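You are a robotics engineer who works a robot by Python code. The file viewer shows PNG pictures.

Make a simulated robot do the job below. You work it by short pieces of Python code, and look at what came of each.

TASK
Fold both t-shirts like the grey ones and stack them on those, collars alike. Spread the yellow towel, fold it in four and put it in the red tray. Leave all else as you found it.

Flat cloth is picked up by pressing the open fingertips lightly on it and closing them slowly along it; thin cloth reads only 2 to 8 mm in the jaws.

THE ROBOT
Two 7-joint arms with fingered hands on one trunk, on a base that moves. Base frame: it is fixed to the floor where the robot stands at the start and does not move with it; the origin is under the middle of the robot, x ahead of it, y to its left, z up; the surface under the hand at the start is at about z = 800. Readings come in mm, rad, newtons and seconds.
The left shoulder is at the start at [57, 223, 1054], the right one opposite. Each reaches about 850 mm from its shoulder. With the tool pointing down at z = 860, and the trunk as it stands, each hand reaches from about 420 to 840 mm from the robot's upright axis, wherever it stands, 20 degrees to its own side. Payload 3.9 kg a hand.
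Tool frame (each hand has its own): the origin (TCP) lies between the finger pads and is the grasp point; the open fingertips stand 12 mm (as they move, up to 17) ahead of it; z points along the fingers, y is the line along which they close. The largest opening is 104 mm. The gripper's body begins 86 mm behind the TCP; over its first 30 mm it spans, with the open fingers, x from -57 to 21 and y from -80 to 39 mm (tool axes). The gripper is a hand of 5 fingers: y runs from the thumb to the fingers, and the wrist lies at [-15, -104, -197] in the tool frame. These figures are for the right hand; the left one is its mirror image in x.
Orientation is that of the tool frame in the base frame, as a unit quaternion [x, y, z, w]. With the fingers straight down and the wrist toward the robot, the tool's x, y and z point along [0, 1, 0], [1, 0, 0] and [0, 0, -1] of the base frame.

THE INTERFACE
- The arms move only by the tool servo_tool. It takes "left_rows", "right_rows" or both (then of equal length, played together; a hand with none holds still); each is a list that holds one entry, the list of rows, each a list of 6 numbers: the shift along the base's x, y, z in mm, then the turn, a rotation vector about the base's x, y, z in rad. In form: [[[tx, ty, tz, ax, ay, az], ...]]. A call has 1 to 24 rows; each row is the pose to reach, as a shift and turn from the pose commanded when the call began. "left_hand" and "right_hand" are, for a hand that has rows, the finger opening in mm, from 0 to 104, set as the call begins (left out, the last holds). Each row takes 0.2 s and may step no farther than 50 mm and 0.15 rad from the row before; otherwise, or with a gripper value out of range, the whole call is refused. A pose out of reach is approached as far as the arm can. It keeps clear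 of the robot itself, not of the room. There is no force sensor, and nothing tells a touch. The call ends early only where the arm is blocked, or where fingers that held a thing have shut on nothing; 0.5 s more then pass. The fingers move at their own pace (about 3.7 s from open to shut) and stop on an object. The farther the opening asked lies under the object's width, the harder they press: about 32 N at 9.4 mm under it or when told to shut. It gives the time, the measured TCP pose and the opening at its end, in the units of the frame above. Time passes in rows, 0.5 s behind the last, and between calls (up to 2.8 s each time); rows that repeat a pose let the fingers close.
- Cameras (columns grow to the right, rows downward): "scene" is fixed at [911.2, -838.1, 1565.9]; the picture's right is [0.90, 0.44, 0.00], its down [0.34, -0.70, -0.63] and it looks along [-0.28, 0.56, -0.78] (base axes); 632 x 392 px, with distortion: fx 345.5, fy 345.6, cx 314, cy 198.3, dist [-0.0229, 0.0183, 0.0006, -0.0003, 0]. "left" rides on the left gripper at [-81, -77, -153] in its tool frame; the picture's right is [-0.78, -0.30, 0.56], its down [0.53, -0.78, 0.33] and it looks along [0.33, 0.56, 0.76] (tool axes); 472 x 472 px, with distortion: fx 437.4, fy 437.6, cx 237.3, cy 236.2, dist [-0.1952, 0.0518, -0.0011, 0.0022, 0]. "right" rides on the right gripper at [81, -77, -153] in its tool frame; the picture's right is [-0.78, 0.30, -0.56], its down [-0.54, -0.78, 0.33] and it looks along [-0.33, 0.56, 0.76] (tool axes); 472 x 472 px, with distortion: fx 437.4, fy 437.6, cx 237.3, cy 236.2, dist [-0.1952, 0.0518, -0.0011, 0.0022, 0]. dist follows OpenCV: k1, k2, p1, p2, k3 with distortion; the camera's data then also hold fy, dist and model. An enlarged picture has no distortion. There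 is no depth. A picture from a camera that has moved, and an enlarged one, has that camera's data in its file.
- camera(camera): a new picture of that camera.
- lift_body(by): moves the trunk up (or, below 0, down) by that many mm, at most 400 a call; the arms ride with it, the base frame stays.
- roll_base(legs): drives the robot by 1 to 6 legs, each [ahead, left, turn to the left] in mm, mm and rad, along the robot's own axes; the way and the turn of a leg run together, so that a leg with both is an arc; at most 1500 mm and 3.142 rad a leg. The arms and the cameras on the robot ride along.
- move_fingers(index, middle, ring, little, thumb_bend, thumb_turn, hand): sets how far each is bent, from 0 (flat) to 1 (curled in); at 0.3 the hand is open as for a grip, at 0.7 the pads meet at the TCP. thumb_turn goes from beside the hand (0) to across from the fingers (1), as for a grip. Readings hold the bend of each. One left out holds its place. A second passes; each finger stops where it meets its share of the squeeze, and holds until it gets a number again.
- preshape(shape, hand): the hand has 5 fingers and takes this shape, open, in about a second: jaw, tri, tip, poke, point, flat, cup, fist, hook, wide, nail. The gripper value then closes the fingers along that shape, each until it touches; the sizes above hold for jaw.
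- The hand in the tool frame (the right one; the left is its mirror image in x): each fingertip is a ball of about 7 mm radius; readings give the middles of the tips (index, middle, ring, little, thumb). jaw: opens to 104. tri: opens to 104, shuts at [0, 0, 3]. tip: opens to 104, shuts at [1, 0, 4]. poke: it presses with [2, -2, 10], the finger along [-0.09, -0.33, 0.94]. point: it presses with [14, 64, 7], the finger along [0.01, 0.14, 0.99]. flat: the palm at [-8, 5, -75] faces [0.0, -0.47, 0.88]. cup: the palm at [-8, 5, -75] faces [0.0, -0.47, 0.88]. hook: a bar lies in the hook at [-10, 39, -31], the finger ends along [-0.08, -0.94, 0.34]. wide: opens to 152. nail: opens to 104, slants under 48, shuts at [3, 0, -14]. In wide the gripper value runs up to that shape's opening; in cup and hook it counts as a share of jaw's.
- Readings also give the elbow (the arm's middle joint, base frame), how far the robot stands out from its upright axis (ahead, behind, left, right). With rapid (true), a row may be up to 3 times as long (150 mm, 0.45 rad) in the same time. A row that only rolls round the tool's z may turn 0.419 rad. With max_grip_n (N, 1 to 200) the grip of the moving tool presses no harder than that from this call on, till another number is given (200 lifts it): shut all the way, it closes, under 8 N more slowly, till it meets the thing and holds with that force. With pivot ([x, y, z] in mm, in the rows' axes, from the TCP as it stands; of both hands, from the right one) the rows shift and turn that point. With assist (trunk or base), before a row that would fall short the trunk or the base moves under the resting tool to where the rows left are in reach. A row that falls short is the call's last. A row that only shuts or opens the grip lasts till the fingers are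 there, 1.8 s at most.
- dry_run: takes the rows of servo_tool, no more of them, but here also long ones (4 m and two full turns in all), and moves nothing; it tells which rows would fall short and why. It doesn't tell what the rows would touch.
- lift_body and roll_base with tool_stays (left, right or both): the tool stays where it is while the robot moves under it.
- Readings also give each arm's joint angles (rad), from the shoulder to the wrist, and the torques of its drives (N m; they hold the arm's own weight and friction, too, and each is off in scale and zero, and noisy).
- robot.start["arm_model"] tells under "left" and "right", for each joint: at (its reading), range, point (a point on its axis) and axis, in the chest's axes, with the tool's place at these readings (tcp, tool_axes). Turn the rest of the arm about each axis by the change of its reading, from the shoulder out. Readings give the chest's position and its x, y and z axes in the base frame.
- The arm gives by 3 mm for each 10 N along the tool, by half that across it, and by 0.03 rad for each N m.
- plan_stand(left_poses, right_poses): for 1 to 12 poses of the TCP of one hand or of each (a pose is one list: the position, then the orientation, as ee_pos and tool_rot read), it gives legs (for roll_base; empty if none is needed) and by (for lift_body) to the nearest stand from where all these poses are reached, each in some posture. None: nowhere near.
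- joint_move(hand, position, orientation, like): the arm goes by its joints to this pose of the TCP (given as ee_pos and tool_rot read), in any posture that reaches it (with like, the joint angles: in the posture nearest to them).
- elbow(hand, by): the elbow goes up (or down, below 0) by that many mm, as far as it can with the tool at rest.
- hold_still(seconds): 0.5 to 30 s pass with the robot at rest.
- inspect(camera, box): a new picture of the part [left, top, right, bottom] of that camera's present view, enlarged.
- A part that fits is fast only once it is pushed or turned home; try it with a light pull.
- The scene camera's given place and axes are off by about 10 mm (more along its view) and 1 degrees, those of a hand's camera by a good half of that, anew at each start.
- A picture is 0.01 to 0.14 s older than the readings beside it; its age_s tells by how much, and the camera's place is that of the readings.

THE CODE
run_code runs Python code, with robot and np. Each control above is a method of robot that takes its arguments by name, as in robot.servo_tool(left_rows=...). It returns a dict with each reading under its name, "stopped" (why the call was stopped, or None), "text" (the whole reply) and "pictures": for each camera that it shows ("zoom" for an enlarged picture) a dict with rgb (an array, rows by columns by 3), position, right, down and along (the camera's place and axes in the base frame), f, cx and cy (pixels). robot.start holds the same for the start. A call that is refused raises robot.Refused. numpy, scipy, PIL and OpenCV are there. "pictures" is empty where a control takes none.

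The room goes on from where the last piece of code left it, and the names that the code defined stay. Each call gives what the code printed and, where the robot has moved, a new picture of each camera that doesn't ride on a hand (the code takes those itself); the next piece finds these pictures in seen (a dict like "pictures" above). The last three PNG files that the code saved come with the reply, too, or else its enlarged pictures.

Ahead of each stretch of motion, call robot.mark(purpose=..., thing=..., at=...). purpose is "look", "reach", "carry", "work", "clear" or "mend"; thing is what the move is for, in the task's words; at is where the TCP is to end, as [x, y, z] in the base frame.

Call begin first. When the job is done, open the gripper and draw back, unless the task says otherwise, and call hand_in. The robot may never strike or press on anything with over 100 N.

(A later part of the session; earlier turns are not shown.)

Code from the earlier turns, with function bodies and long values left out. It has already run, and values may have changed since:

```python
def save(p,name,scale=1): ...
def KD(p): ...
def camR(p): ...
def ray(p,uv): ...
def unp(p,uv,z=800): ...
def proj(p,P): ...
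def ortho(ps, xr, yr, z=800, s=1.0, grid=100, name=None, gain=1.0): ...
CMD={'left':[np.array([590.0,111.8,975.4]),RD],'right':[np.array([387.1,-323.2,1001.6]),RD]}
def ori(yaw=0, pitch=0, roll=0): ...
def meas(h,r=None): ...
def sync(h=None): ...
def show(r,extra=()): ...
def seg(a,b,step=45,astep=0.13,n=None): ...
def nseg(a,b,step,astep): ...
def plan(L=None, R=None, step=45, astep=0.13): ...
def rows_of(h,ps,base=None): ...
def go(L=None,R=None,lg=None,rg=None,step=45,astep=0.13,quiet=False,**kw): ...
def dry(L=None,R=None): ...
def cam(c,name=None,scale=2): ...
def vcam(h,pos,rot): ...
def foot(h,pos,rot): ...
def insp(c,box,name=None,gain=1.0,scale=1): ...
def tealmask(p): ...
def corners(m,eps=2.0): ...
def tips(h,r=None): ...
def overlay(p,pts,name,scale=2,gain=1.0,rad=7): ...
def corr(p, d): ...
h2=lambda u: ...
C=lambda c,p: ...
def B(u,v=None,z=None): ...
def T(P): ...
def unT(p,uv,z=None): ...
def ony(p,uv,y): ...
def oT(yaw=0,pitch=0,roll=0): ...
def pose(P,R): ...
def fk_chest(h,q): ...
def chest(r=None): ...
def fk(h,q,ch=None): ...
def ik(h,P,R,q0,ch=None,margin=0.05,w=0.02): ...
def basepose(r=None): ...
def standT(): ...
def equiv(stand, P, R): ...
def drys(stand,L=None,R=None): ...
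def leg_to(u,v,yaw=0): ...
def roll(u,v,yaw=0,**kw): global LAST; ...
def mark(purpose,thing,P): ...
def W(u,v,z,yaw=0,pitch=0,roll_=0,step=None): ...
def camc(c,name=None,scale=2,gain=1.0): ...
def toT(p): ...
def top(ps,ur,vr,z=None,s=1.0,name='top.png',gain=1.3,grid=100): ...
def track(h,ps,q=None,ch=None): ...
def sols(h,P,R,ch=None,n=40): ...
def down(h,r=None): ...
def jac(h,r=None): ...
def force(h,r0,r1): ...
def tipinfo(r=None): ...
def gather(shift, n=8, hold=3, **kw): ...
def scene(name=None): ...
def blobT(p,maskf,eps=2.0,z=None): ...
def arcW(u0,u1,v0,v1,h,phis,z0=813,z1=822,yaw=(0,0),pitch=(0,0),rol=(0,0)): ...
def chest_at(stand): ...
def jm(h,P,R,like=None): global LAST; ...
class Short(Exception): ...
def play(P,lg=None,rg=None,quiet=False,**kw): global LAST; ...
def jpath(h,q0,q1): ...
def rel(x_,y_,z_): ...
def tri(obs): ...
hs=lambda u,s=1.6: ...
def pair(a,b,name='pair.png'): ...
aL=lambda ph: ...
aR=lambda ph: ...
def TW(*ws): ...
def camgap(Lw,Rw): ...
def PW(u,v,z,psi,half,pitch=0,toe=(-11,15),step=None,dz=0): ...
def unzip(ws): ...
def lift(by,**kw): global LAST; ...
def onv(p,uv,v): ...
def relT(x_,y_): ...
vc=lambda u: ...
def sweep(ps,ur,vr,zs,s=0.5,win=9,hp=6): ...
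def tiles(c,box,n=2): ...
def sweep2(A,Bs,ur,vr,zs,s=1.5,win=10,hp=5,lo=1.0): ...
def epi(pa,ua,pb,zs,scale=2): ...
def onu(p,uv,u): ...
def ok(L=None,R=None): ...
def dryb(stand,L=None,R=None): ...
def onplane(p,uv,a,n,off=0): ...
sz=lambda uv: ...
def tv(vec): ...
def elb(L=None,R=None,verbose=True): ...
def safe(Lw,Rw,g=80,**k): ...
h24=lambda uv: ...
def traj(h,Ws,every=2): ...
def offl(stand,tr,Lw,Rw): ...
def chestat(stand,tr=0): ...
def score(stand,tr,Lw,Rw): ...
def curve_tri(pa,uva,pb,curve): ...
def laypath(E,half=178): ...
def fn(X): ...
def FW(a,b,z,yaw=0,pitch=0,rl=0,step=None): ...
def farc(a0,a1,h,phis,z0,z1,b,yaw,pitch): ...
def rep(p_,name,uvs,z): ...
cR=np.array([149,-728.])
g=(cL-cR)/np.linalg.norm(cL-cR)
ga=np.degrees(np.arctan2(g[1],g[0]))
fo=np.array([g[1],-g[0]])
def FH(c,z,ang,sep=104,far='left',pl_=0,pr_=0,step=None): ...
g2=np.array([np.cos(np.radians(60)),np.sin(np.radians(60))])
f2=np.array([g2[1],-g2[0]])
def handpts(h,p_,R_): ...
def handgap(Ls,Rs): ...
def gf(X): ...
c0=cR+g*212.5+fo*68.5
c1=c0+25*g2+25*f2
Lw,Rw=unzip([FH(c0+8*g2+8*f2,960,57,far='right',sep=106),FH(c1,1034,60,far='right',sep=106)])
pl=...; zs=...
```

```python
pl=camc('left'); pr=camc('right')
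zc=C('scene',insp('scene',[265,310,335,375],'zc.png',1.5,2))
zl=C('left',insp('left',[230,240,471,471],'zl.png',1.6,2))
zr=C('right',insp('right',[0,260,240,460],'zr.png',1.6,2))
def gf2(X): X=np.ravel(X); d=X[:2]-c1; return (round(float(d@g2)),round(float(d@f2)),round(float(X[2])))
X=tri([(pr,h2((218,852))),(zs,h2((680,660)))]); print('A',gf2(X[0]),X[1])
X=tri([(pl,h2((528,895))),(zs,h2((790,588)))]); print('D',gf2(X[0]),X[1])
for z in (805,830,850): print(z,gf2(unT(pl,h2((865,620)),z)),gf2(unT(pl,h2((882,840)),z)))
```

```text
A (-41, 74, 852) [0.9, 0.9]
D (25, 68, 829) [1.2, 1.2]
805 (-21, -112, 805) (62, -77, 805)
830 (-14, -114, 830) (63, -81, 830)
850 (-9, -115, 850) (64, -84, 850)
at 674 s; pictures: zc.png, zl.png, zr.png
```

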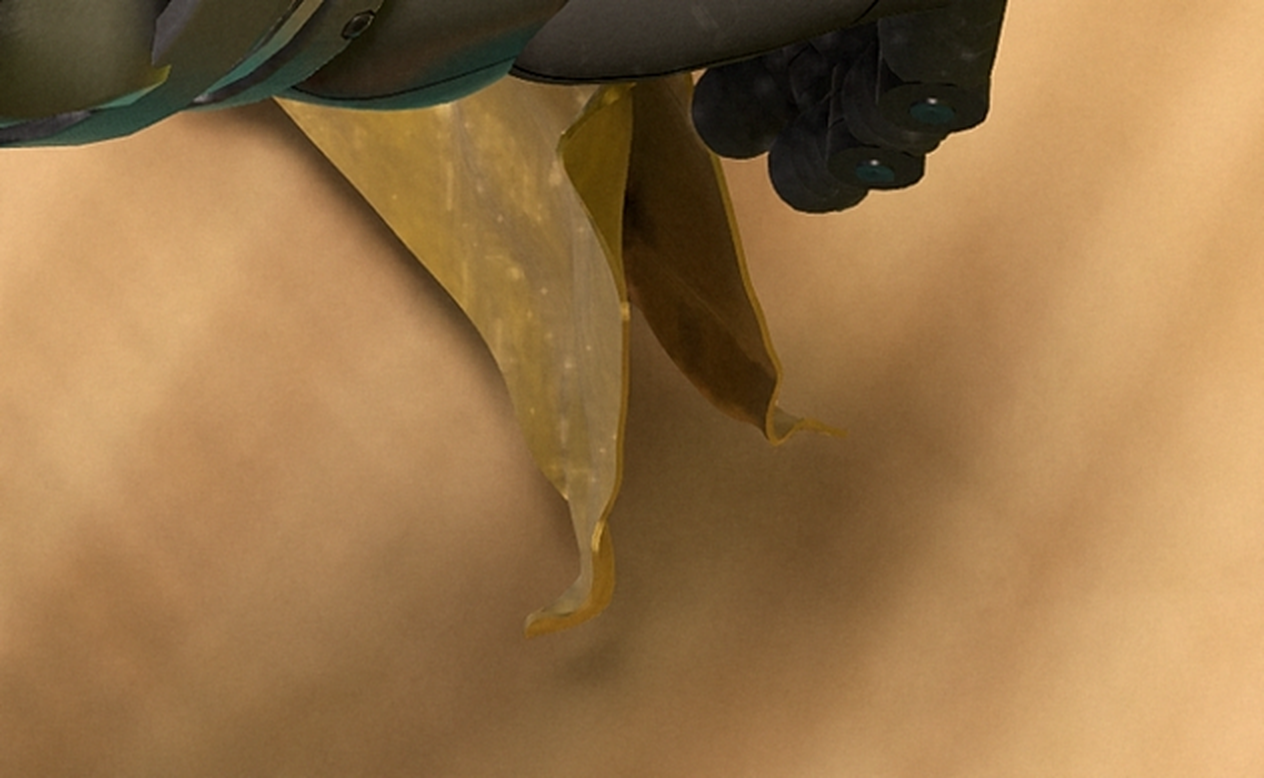

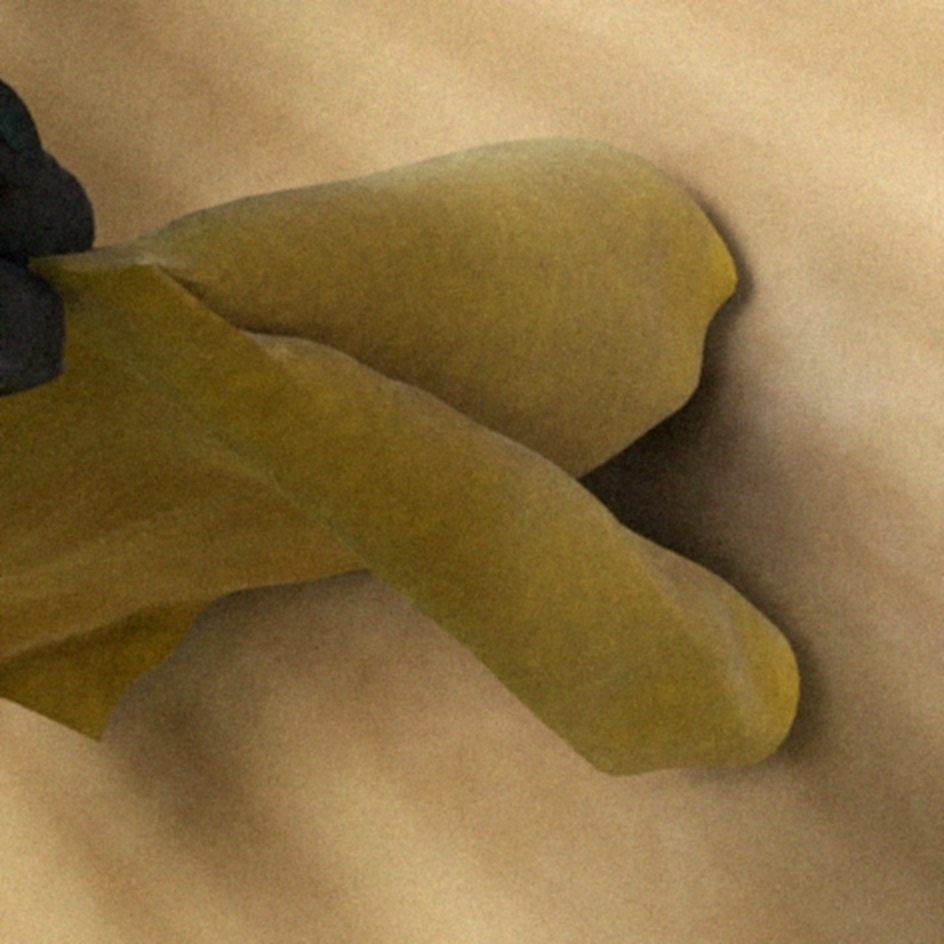

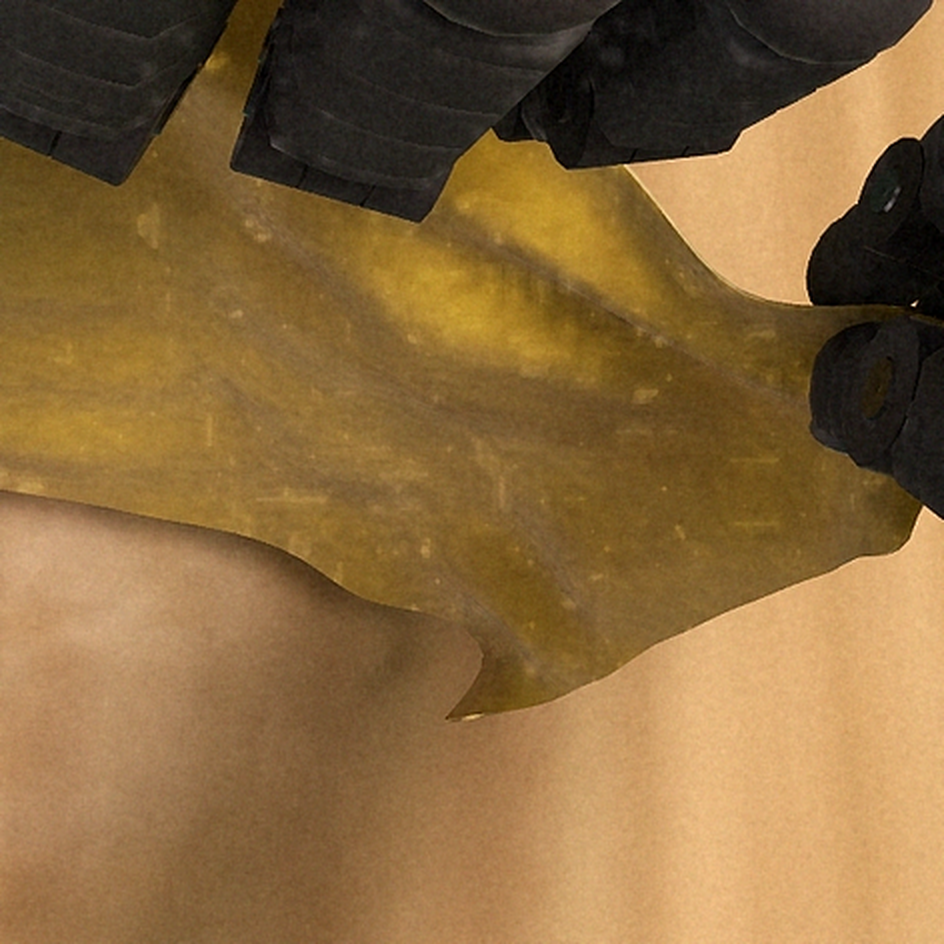

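```python
z1=C('scene',insp('scene',[285,312,325,362],'z1.png',2.6,2))
z2=C('right',insp('right',[0,200,120,320],'z2.png',2.2,2))
z3=C('left',insp('left',[330,260,460,390],'z3.png',2.0,2))
```

```text
at 674 s; pictures: z1.png, z2.png, z3.png
```

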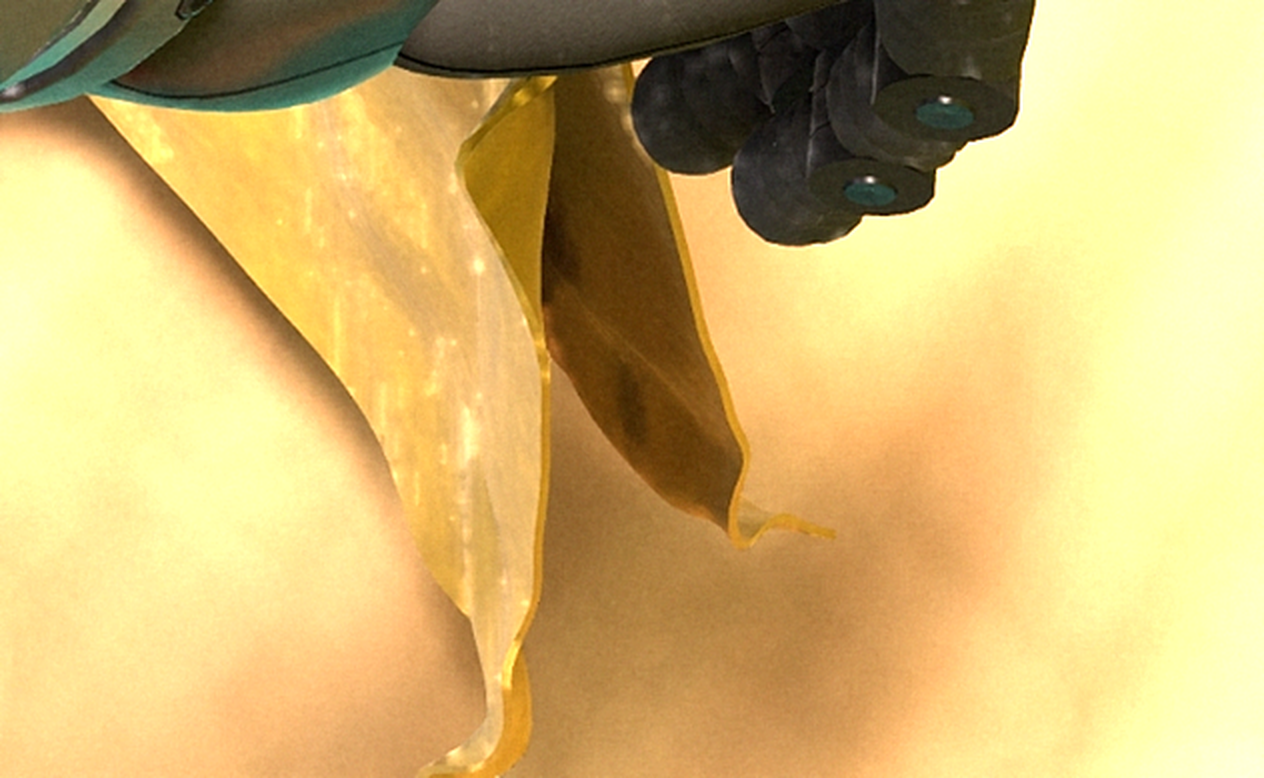

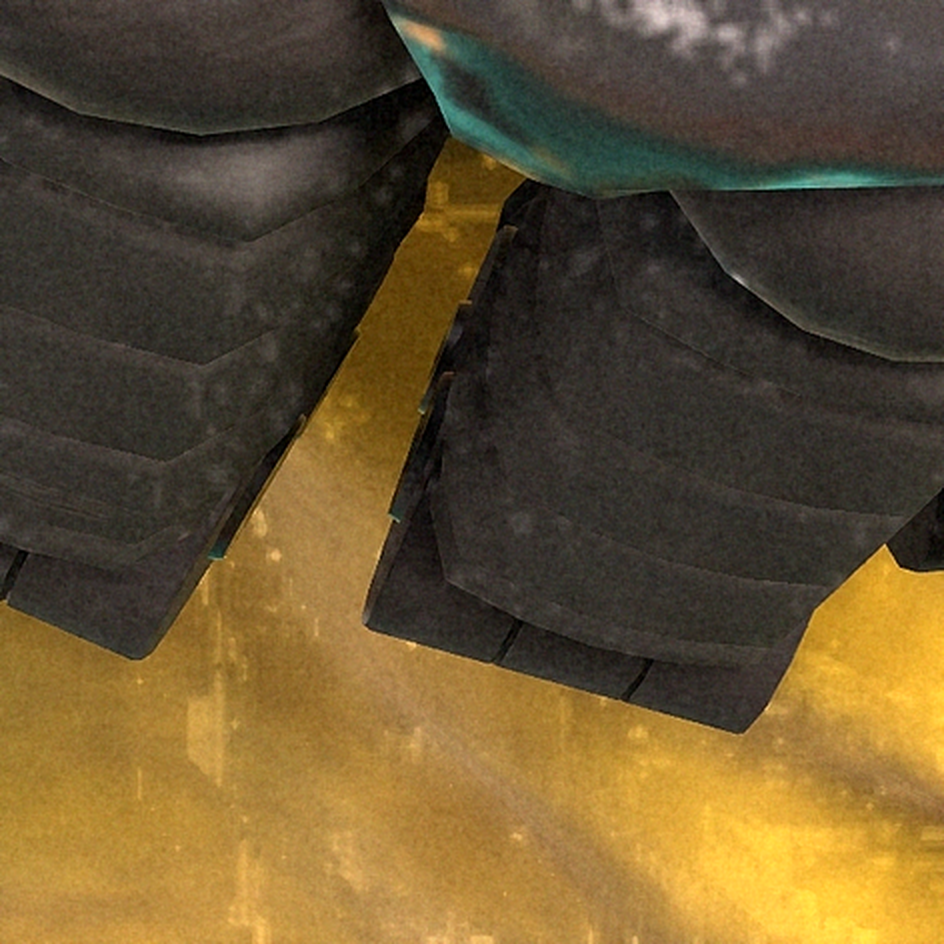

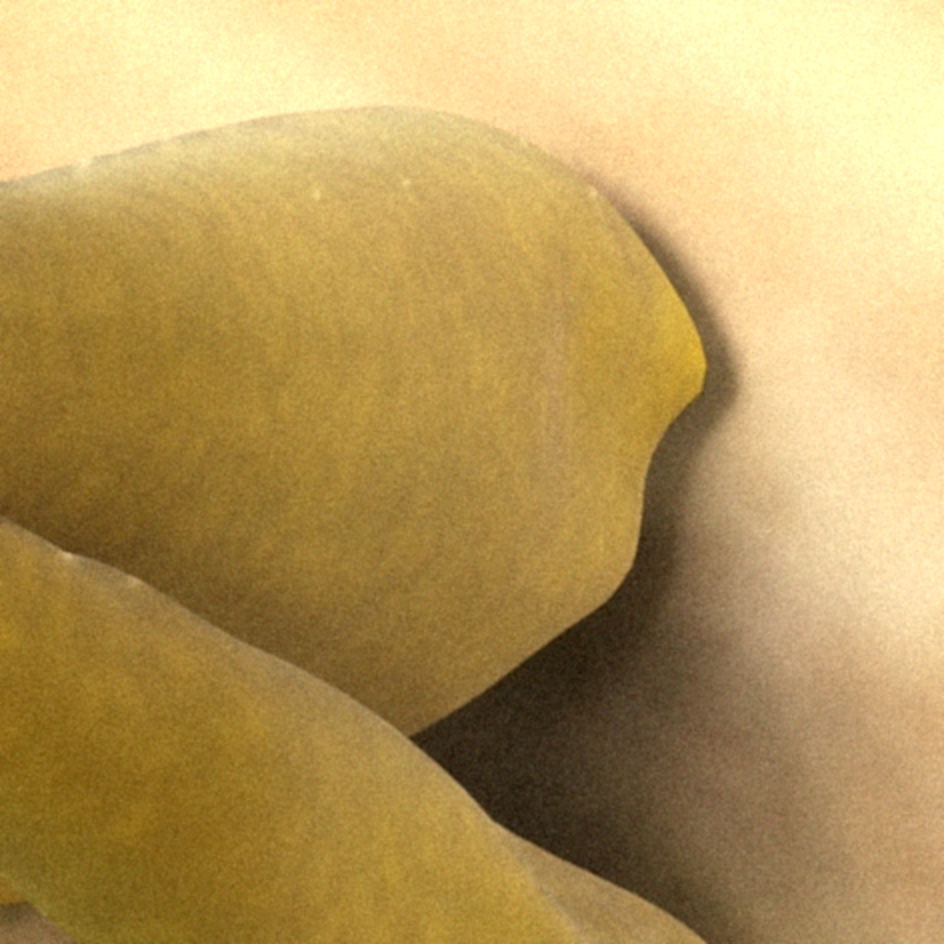

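```python
def RW(a,l,z,yaw=0,pitch=0,rl=0,step=None):
    (u,v),hd=standT(); t=np.radians(hd)
    return W(u+a*np.cos(t)-l*np.sin(t),v+a*np.sin(t)+l*np.cos(t),z,hd+yaw,pitch,rl,step)
def rf(X):
    (u,v),hd=standT(); t=np.radians(hd); X=np.ravel(X); d=X[:2]-[u,v]
    return np.array([d@[np.cos(t),np.sin(t)],d@[-np.sin(t),np.cos(t)],X[2]]).round(1)
print([rf(T(CMD[h][0])) for h in CMD])
Lw=[RW(440,150,1060,-90,0,0),RW(420,200,1050,-30,0,-30),RW(430,150,1030,15,0,-58)]
Rw=[RW(575,100,1080,75,3,0),RW(590,50,1220,50,12,0),RW(590,-10,1345,20,20,0)]
traj('left',Lw,3); traj('right',Rw,3); P=plan(Lw,Rw); print(handgap(P['left'],P['right'])); print(safe(Lw,Rw))
```

```text
[array([ 466.2,  112.7, 1034. ]), array([ 570.4,   93.3, 1034. ])]
[ 316. -545. 1047.] [ 1.15  0.68 -0.9   1.64  1.72 -1.52 -0.79] 1135
[ 309. -511. 1058.] [ 1.08  0.83 -0.84  1.77  1.74 -1.41 -0.49] 1136
[ 308. -493. 1054.] [ 0.99  0.96 -0.8   1.84  1.74 -1.27 -0.17] 1135
[ 308. -475. 1051.] [ 0.9   1.09 -0.77  1.93  1.72 -1.12  0.17] 1142
[ 306. -482. 1045.] [ 0.77  1.2  -0.76  2.04  1.62 -0.85  0.52] 1148
[ 303. -501. 1037.] [ 0.62  1.24 -0.77  2.18  1.23 -0.58  1.08] 1146
[ 300. -520. 1030.] [ 0.35  1.13 -0.62  2.3   0.58 -0.63  1.8 ] 1099
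[ 417. -617. 1057.] [ 1.61  0.08 -1.56  0.92  1.96 -1.02 -0.62] 1245
[ 419. -641. 1150.] [ 1.77  0.23 -1.59  1.13  1.89 -0.91 -0.23] 1298
[ 414. -679. 1245.] [ 1.99  0.34 -1.67  1.29  1.74 -0.85  0.25] 1362
[ 402. -712. 1320.] [ 2.2   0.38 -1.76  1.37  1.57 -0.91  0.68] 1416
[ 398. -724. 1345.] [ 2.26  0.37 -1.78  1.37  1.54 -0.96  0.79] 1431
[48, 68, 72, 73, 82, 97, 118, 140, 160, 179, 201, 218, 237, 251, 261, 271, 282, 294, 307]
True
at 674 s; pictures: scene
```

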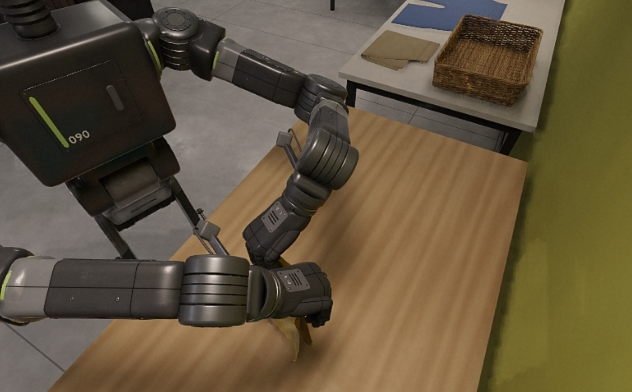

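```python
mark('mend','yellow towel: hang it out to fold it anew',tuple(T(Rw[-1][0])))
play({'left':[tuple(CMD['left'])]*4},lg=40,quiet=True)
go(L=Lw,R=Rw,step=35)
ps=scene()
```

```text
t=680.4 stopped=None
 left pos [681.5, -535.8, 1029.9] gap 40.7  elbow [507.0, -61.0, 1103.0] err [ 0.   0.5 -0.1]
 right pos [766.8, -746.4, 1345.1] gap 0.0  elbow [343.0, -903.0, 1430.0] err [-0.1 -0.6  0.1]
 base [226.9, -507.9, -0.398] chest [208.8, -494.3, 1234.7] trunk [-348.0, 43.0]
at 681 s; pictures: scene
```

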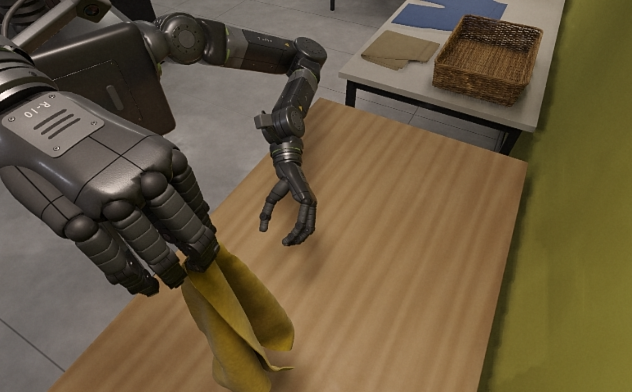

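```python
pl=camc('left','pl.png',gain=1.3); pr=camc('right','pr.png',gain=1.3)
zs=C('scene',insp('scene',[130,190,400,391],'zs.png',1.4,2))
```

```text
at 683 s; pictures: pl.png, pr.png, zs.png
```

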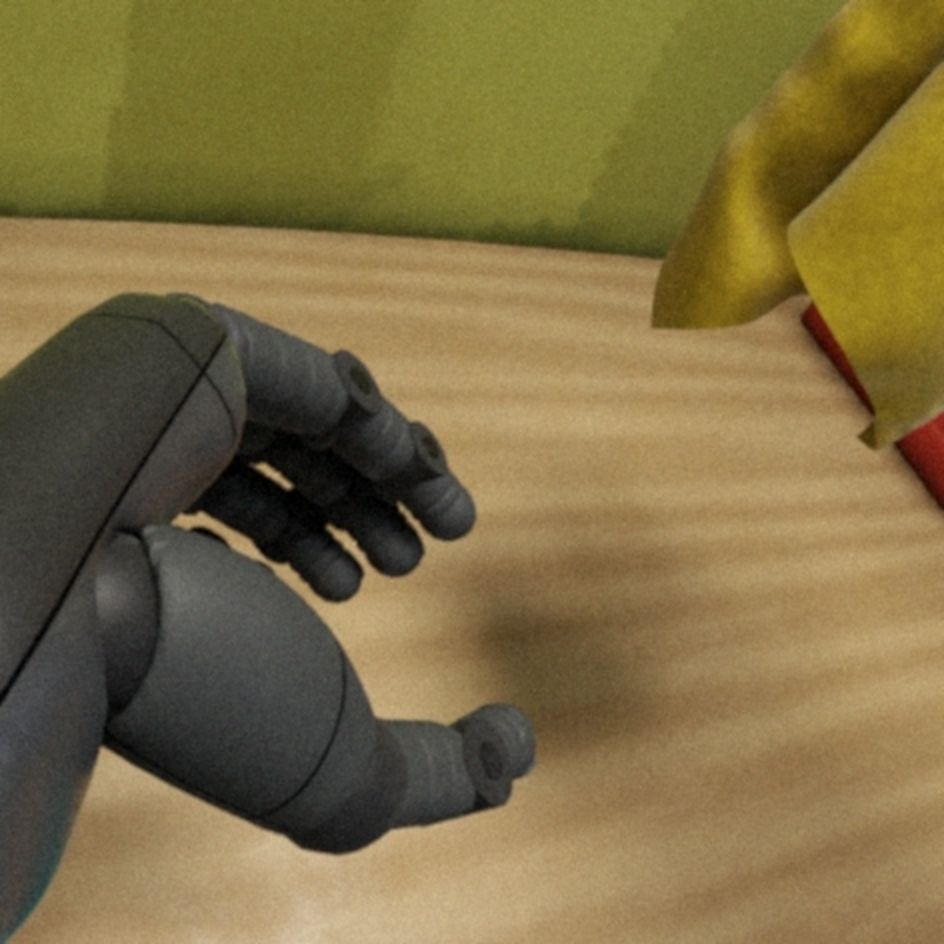

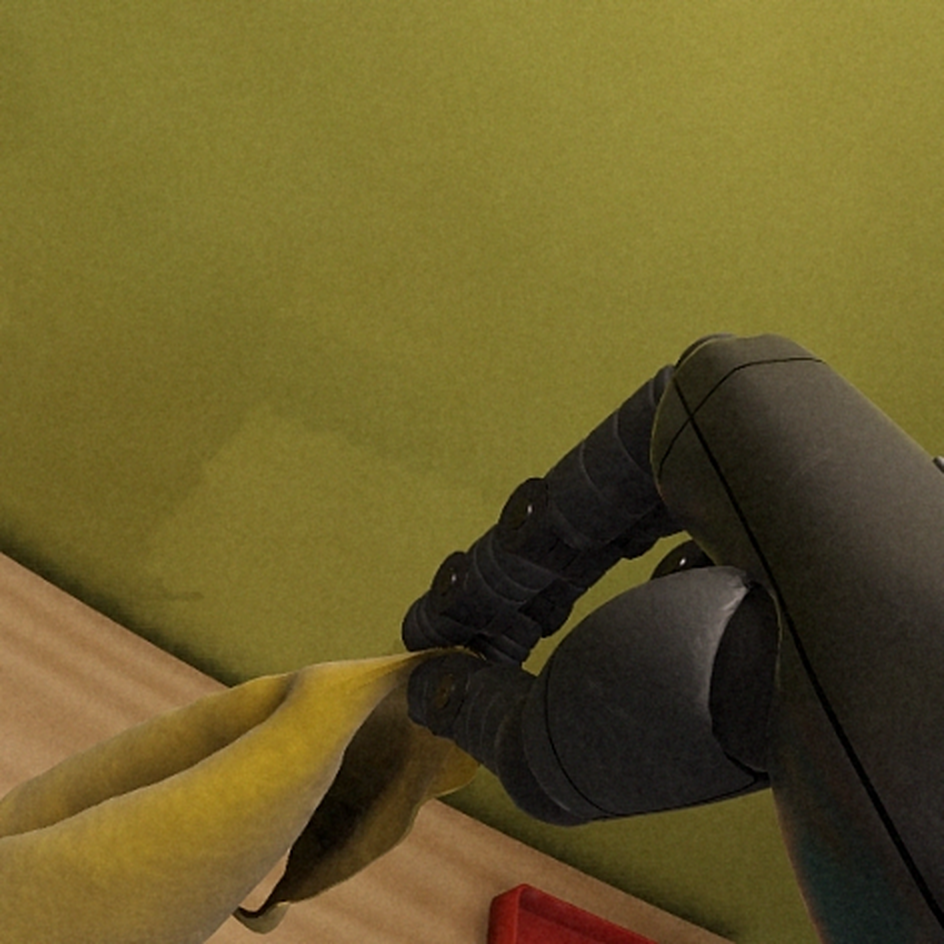

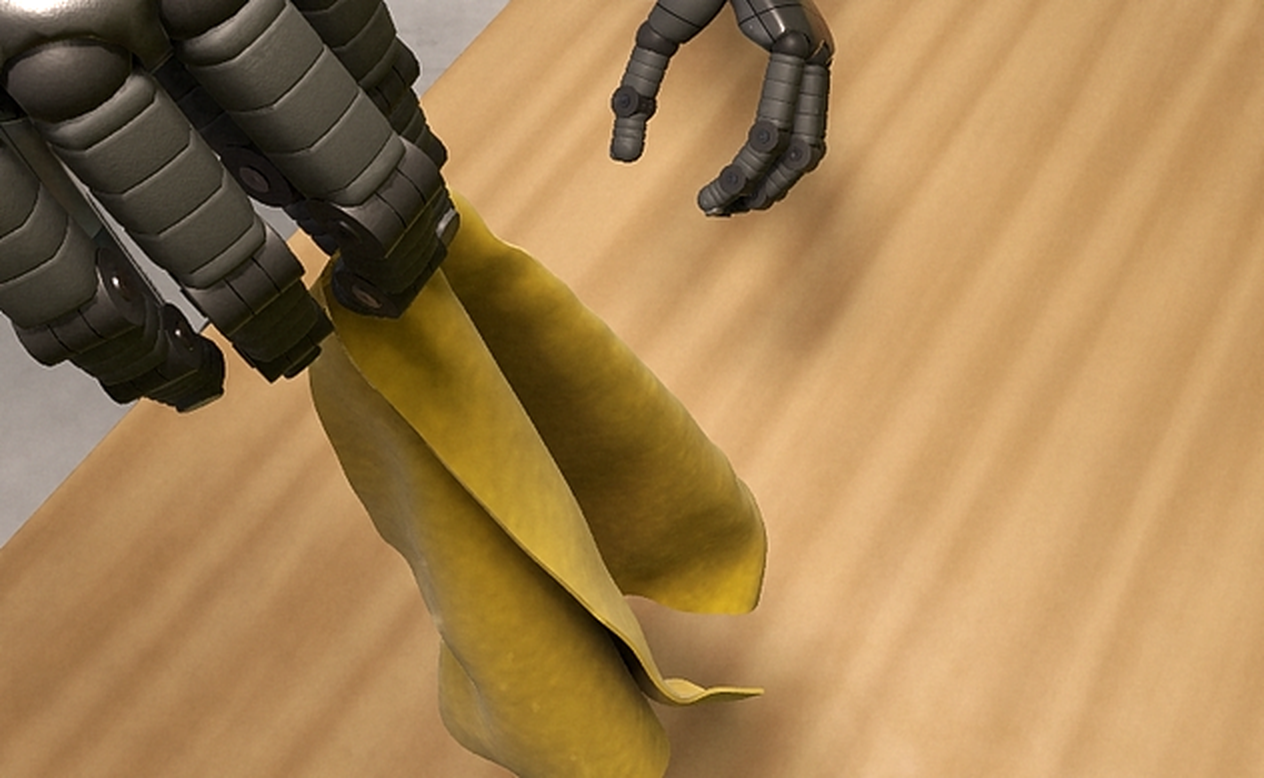

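```python
for uv in [(652,327),(860,437),(877,449),(788,232),(730,135),(800,297)]:
    for w in [(755,610),(767,535),(745,485),(762,692),(625,597),(440,705),(470,750),(440,645),(668,750)]:
        X,r=tri([(pl,h2(uv)),(zs,h2(w))])
        if r[0]<8: print(uv,w,X,rf(X),r, np.linalg.norm(X-T(meas('right')[0])).round(0))
zl=C('left',insp('left',[310,40,471,240],'zl.png',1.5,2))
for z in (1000,1020,1040):
    print(z,rf(unT(pl,h2((652,327)),z)),rf(unT(pl,h2((860,437)),z)))
print(rf(T(pl['position'])))
```

```text
(652, 327) (755, 610) [ 432.9 -674.1 1000.2] [ 606.6   48.5 1000.2] [2.1, 2.1] 350.0
(652, 327) (767, 535) [ 421.  -652.2 1014.1] [ 588.    65.2 1014.1] [7.0, 7.0] 340.0
(652, 327) (745, 485) [ 406.8 -639.7 1024.6] [ 570.5   72.3 1024.6] [4.1, 4.1] 332.0
(652, 327) (762, 692) [ 449.7 -696.   984.6] [629.7  33.5 984.6] [1.0, 1.0] 365.0
(860, 437) (470, 750) [ 367.4 -768.2  996.8] [576.1 -62.  996.8] [5.2, 5.2] 352.0
(877, 449) (440, 705) [ 352.2 -760.7 1005.5] [ 559.3  -60.  1005.5] [7.7, 7.7] 345.0
(877, 449) (470, 750) [ 363.3 -770.4  996.6] [573.  -65.4 996.6] [0.7, 0.7] 353.0
(788, 232) (668, 750) [ 443.6 -736.9 1045.3] [ 637.6   -7.1 1045.3] [3.9, 3.9] 304.0
(730, 135) (755, 610) [ 453.4 -686.3 1076.6] [ 629.9   43.9 1076.6] [5.6, 5.6] 277.0
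(730, 135) (767, 535) [ 441.6 -666.4 1083.5] [ 612.2   58.7 1083.5] [0.8, 0.8] 272.0
(730, 135) (745, 485) [ 427.9 -654.5 1089. ] [ 595.3   65.4 1089. ] [3.0, 3.0] 267.0
(730, 135) (762, 692) [ 469.3 -706.  1069. ] [ 651.5   30.6 1069. ] [7.2, 7.2] 286.0
(800, 297) (625, 597) [ 398.9 -702.1 1046.7] [ 583.8   10.8 1046.7] [1.8, 1.8] 299.0
(800, 297) (668, 750) [ 431.8 -739.9 1025.2] [ 627.4  -13.9 1025.2] [5.5, 5.5] 322.0
1000 [ 605.8   46.6 1000. ] [ 573.4  -51.6 1000. ]
1020 [ 575.3   64.7 1020. ] [ 546.6  -22.7 1020. ]
1040 [ 544.9   82.7 1040. ] [ 519.7    6.3 1040. ]
[ 331.5  209.4 1180.2]
at 684 s; pictures: zl.png
```

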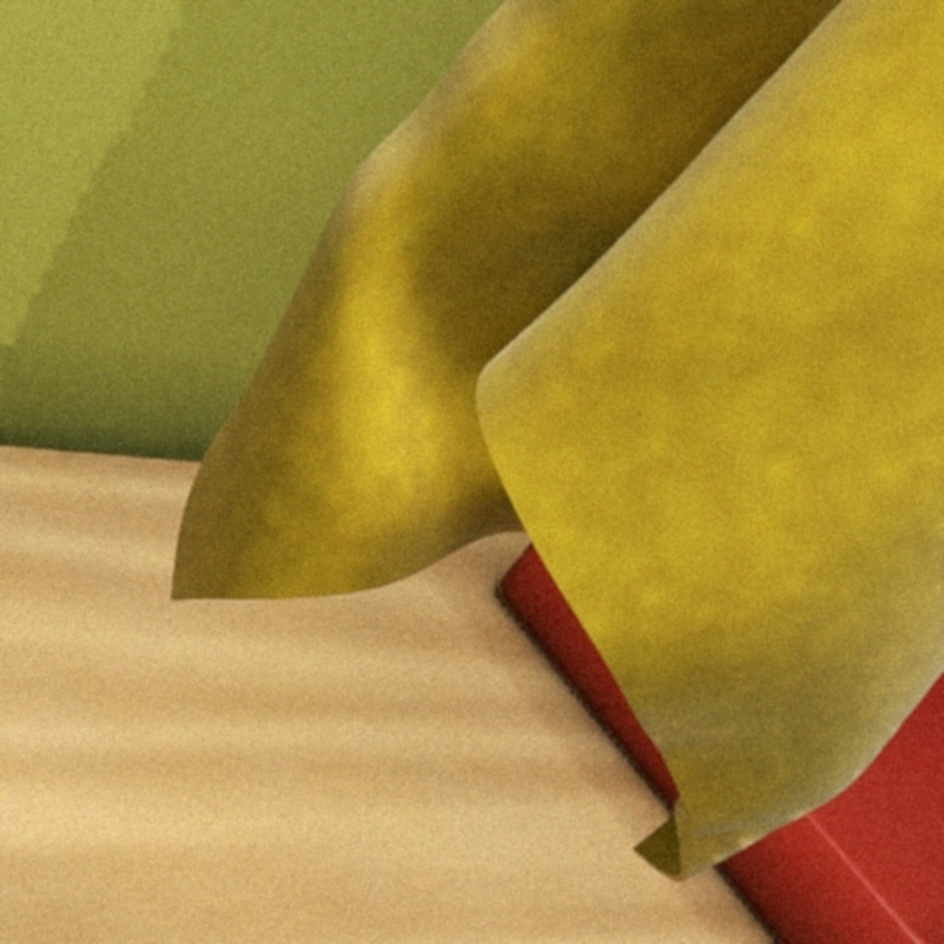

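```python
Lw=[RW(470,215,1035,18,0,-60),RW(535,225,1035,22,0,-62)]
Rw=[RW(590,25,1348,20,20,0),RW(585,70,1350,20,20,0)]
traj('left',Lw); traj('right',Rw)
if safe(Lw,Rw):
    mark('reach','yellow towel, lower corner',tuple(T(RW(595,130,1025)[0])))
    go(L=Lw,R=Rw,step=18)
```

```text
[ 330. -496. 1032.] [ 0.37  1.21 -0.62  2.22  0.67 -0.52  1.77] 1120
[ 392. -478. 1035.] [ 0.49  1.18 -0.68  2.03  0.83 -0.44  1.64] 1121
[ 424. -484. 1035.] [ 0.56  1.11 -0.7   1.93  0.86 -0.46  1.6 ] 1108
[ 409. -691. 1348.] [ 2.26  0.27 -1.78  1.29  1.54 -0.97  0.81] 1435
[ 420. -647. 1350.] [ 2.26  0.16 -1.77  1.21  1.54 -0.99  0.85] 1439
t=686.5 stopped=None
 left pos [808.0, -507.9, 1034.6] gap 40.7  elbow [531.0, -78.0, 1107.0] err [ 0.7 -0.  -0.4]
 right pos [793.5, -670.7, 1349.4] gap 0.0  elbow [379.0, -846.0, 1438.0] err [ 0.2 -0.6 -0.6]
 base [226.9, -507.9, -0.398] chest [209.5, -494.0, 1233.8] trunk [-348.0, 43.0]
at 687 s; pictures: scene
```

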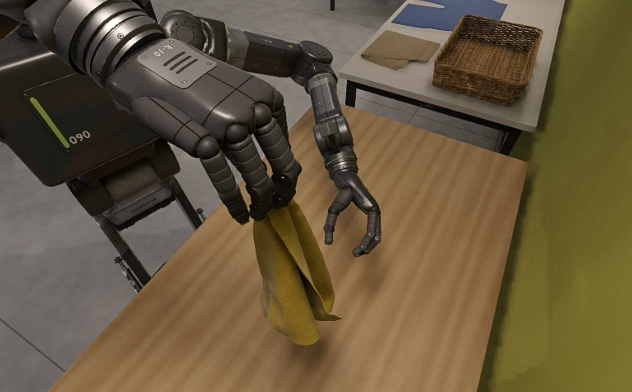

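```python
pl2=camc('left','pl2.png',gain=1.3)
zs2=C('scene',insp('scene',[230,220,400,370],'zs2.png',1.4,2))
```

```text
at 688 s; pictures: pl2.png, zs2.png
```

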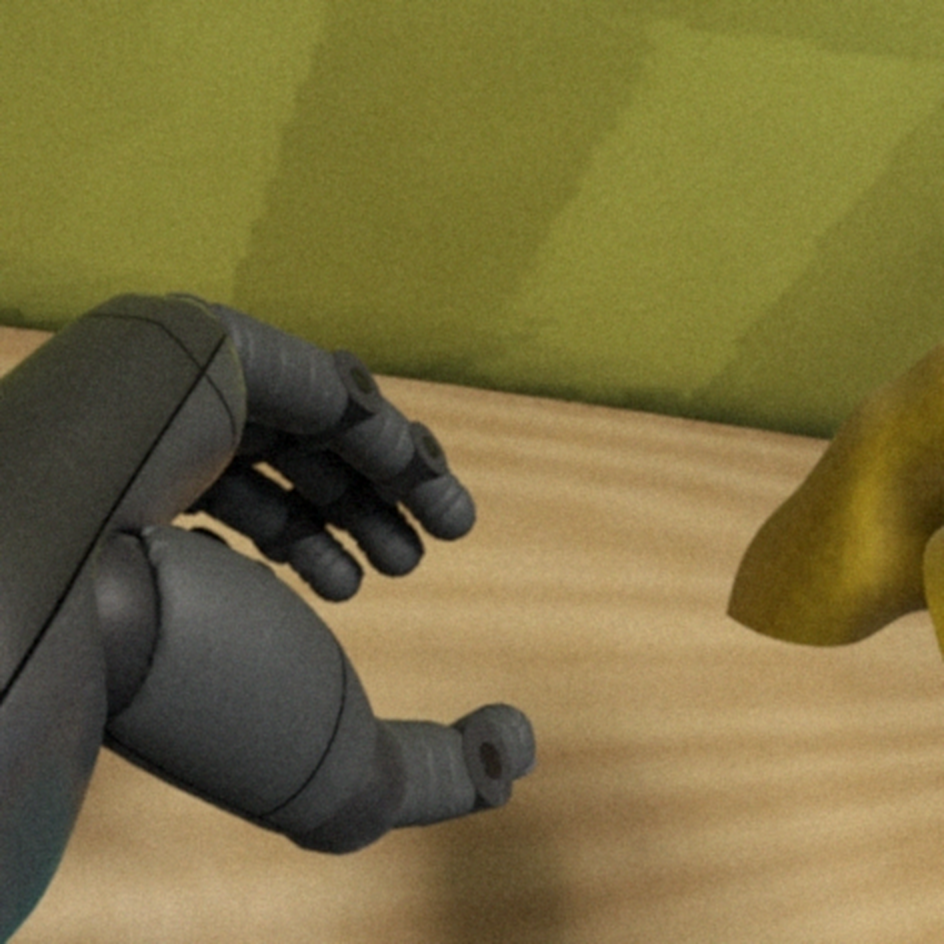

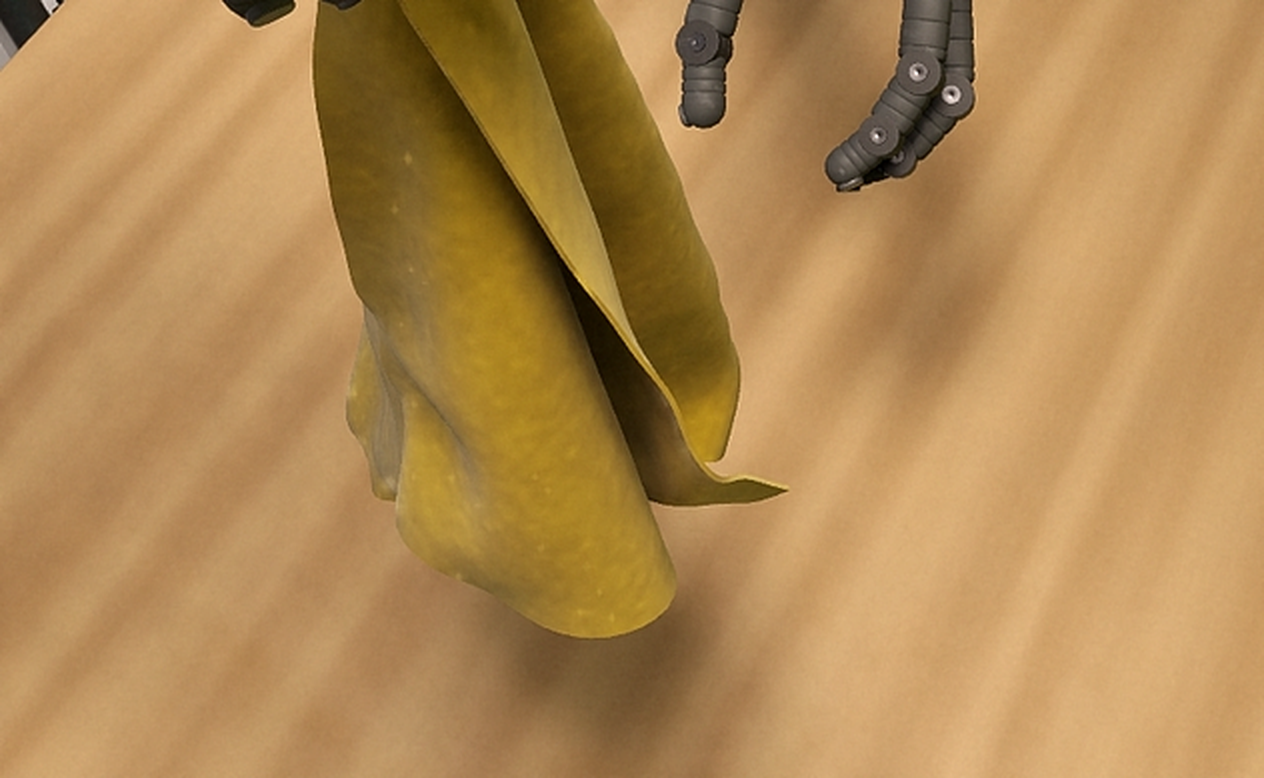

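```python
X=tri([(pl2,h2((728,612))),(zs2,h2((722,458)))]); print(X,rf(X[0]),np.linalg.norm(X[0]-T(meas('right')[0])))
zl=C('left',insp('left',[345,190,471,340],'zl.png',1.8,2))
zc=C('scene',insp('scene',[310,280,350,330],'zc.png',1.6,2))
pr=camc('right','pr.png',gain=1.3)
```

```text
(array([ 450. , -594.1, 1009. ]), [7.5, 7.5]) [ 596.   129.7 1009. ] 345.83570992360035
at 692 s; pictures: zl.png, zc.png, pr.png
```

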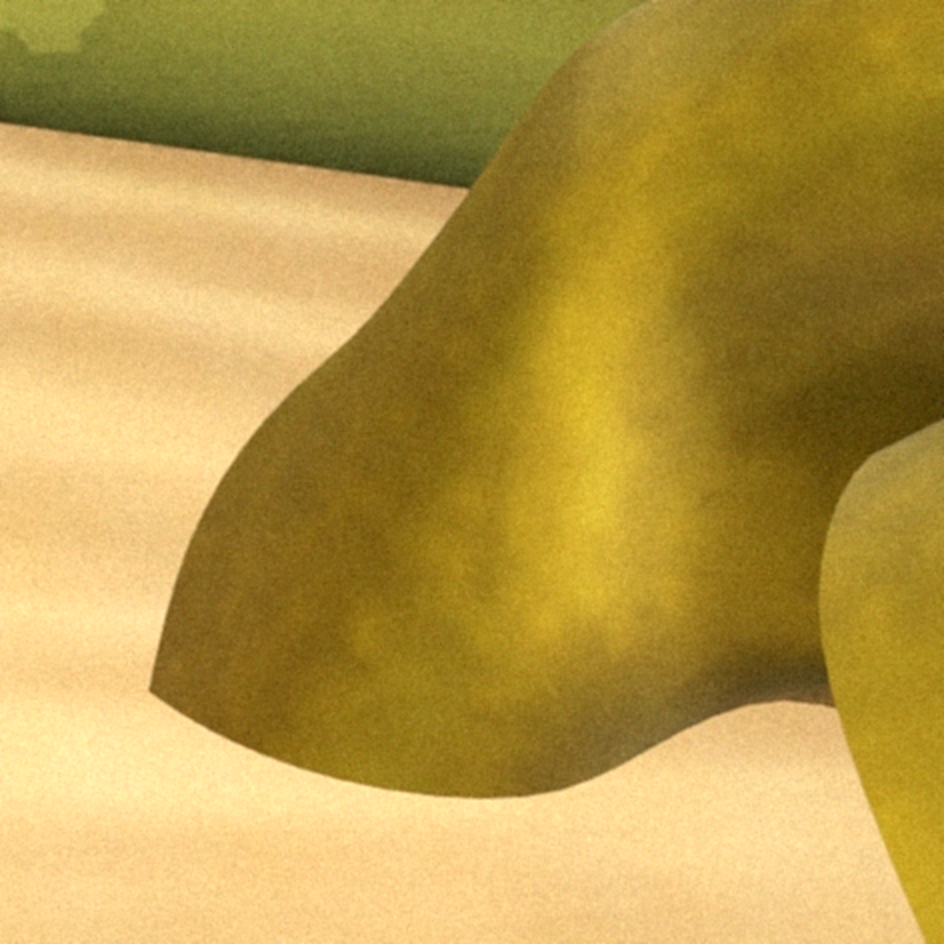

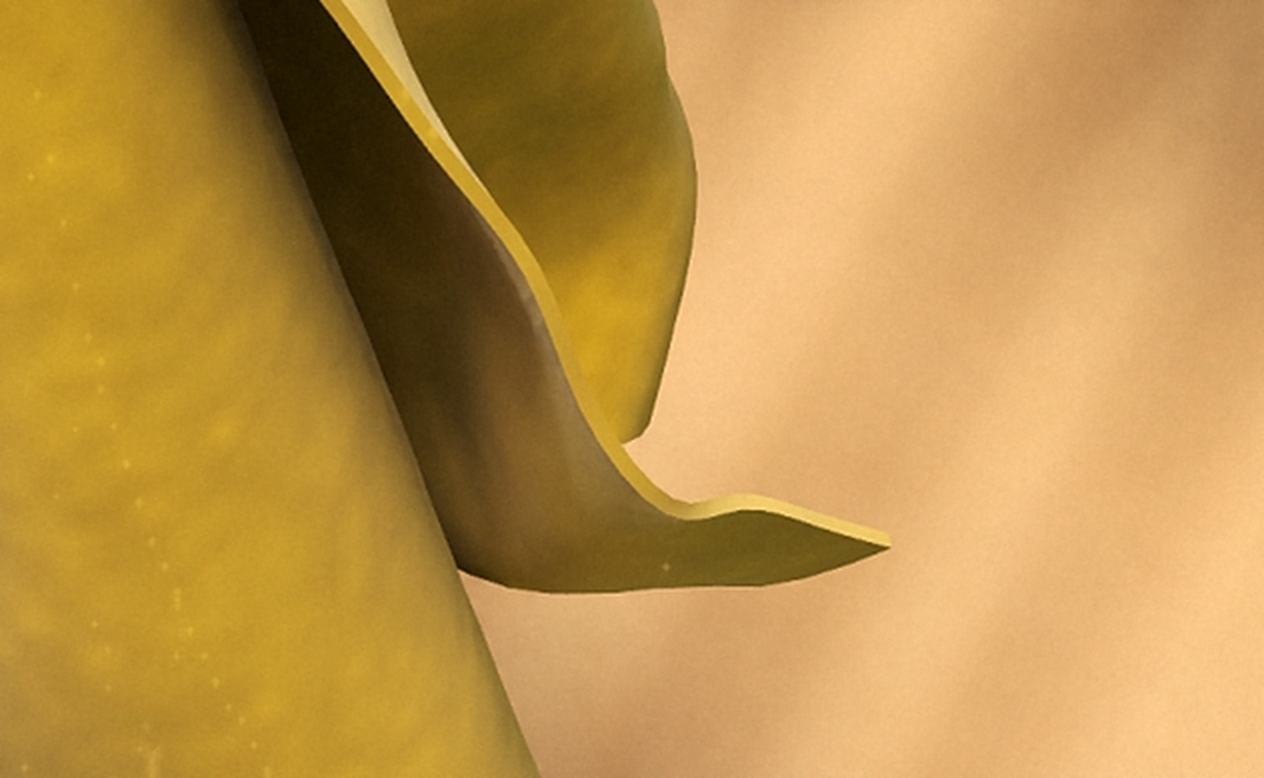

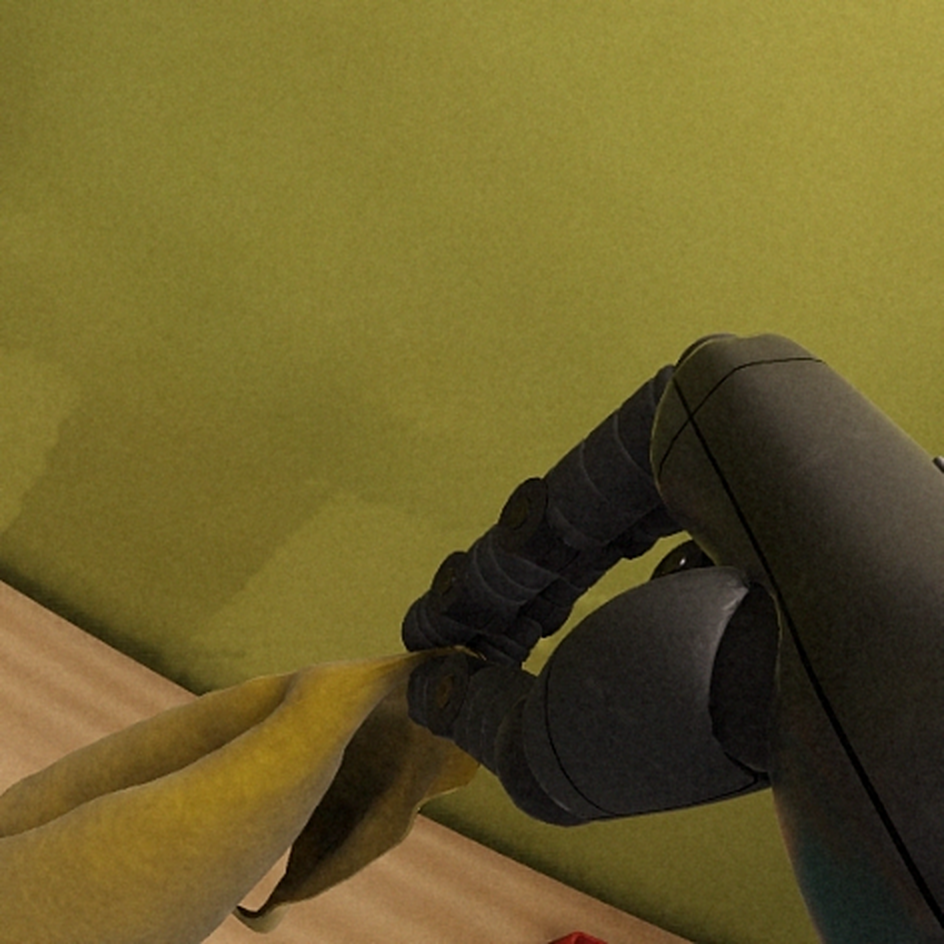

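```python
pl3=camc('left','pl3.png',gain=1.3)
sh=np.array([793.5,-670.7,1349.4])-np.array([766.8,-746.4,1345.1])
pls=dict(pl); pls['position']=np.array(pl['position'])+sh
for nm,a,b in [('C',(652,327),(728,612)),('hem dip',(800,297),(925,607)),('kink',(730,135),(880,395))]:
    X=tri([(pls,h2(a)),(pl2,h2(b))]); print(nm,rf(X[0]),X[1],np.linalg.norm(X[0]-T(meas('right')[0])).round())
print(proj(pl3,[B(450,-594,1009)])*2, proj(zl,[B(450,-594,1009)])*2)
for z in (990,1000,1010,1020,1030): 
    X=np.ravel(unT(zl,h2((150,690)),z)); print(z,rf(X),np.linalg.norm(X-T(meas('right')[0])).round(),proj(zc,[B(*X)])*2)
```

```text
C [ 576.6  139.6 1022. ] [2.3, 2.3] 335.0
hem dip [ 565.   103.1 1060.4] [1.9, 1.9] 292.0
kink [ 584.7  150.8 1098.5] [2.9, 2.9] 264.0
[[712.18 593.04]] [[125.94 649.3 ]]
990 [609.9 110.4 990. ] 363.0 [[554.13 715.15]]
1000 [ 600.3  119.4 1000. ] 353.0 [[555.85 560.81]]
1010 [ 590.7  128.4 1010. ] 345.0 [[557.56 406.86]]
1020 [ 581.   137.4 1020. ] 336.0 [[559.27 253.3 ]]
1030 [ 571.4  146.5 1030. ] 329.0 [[560.97 100.12]]
at 692 s; pictures: pl3.png
```

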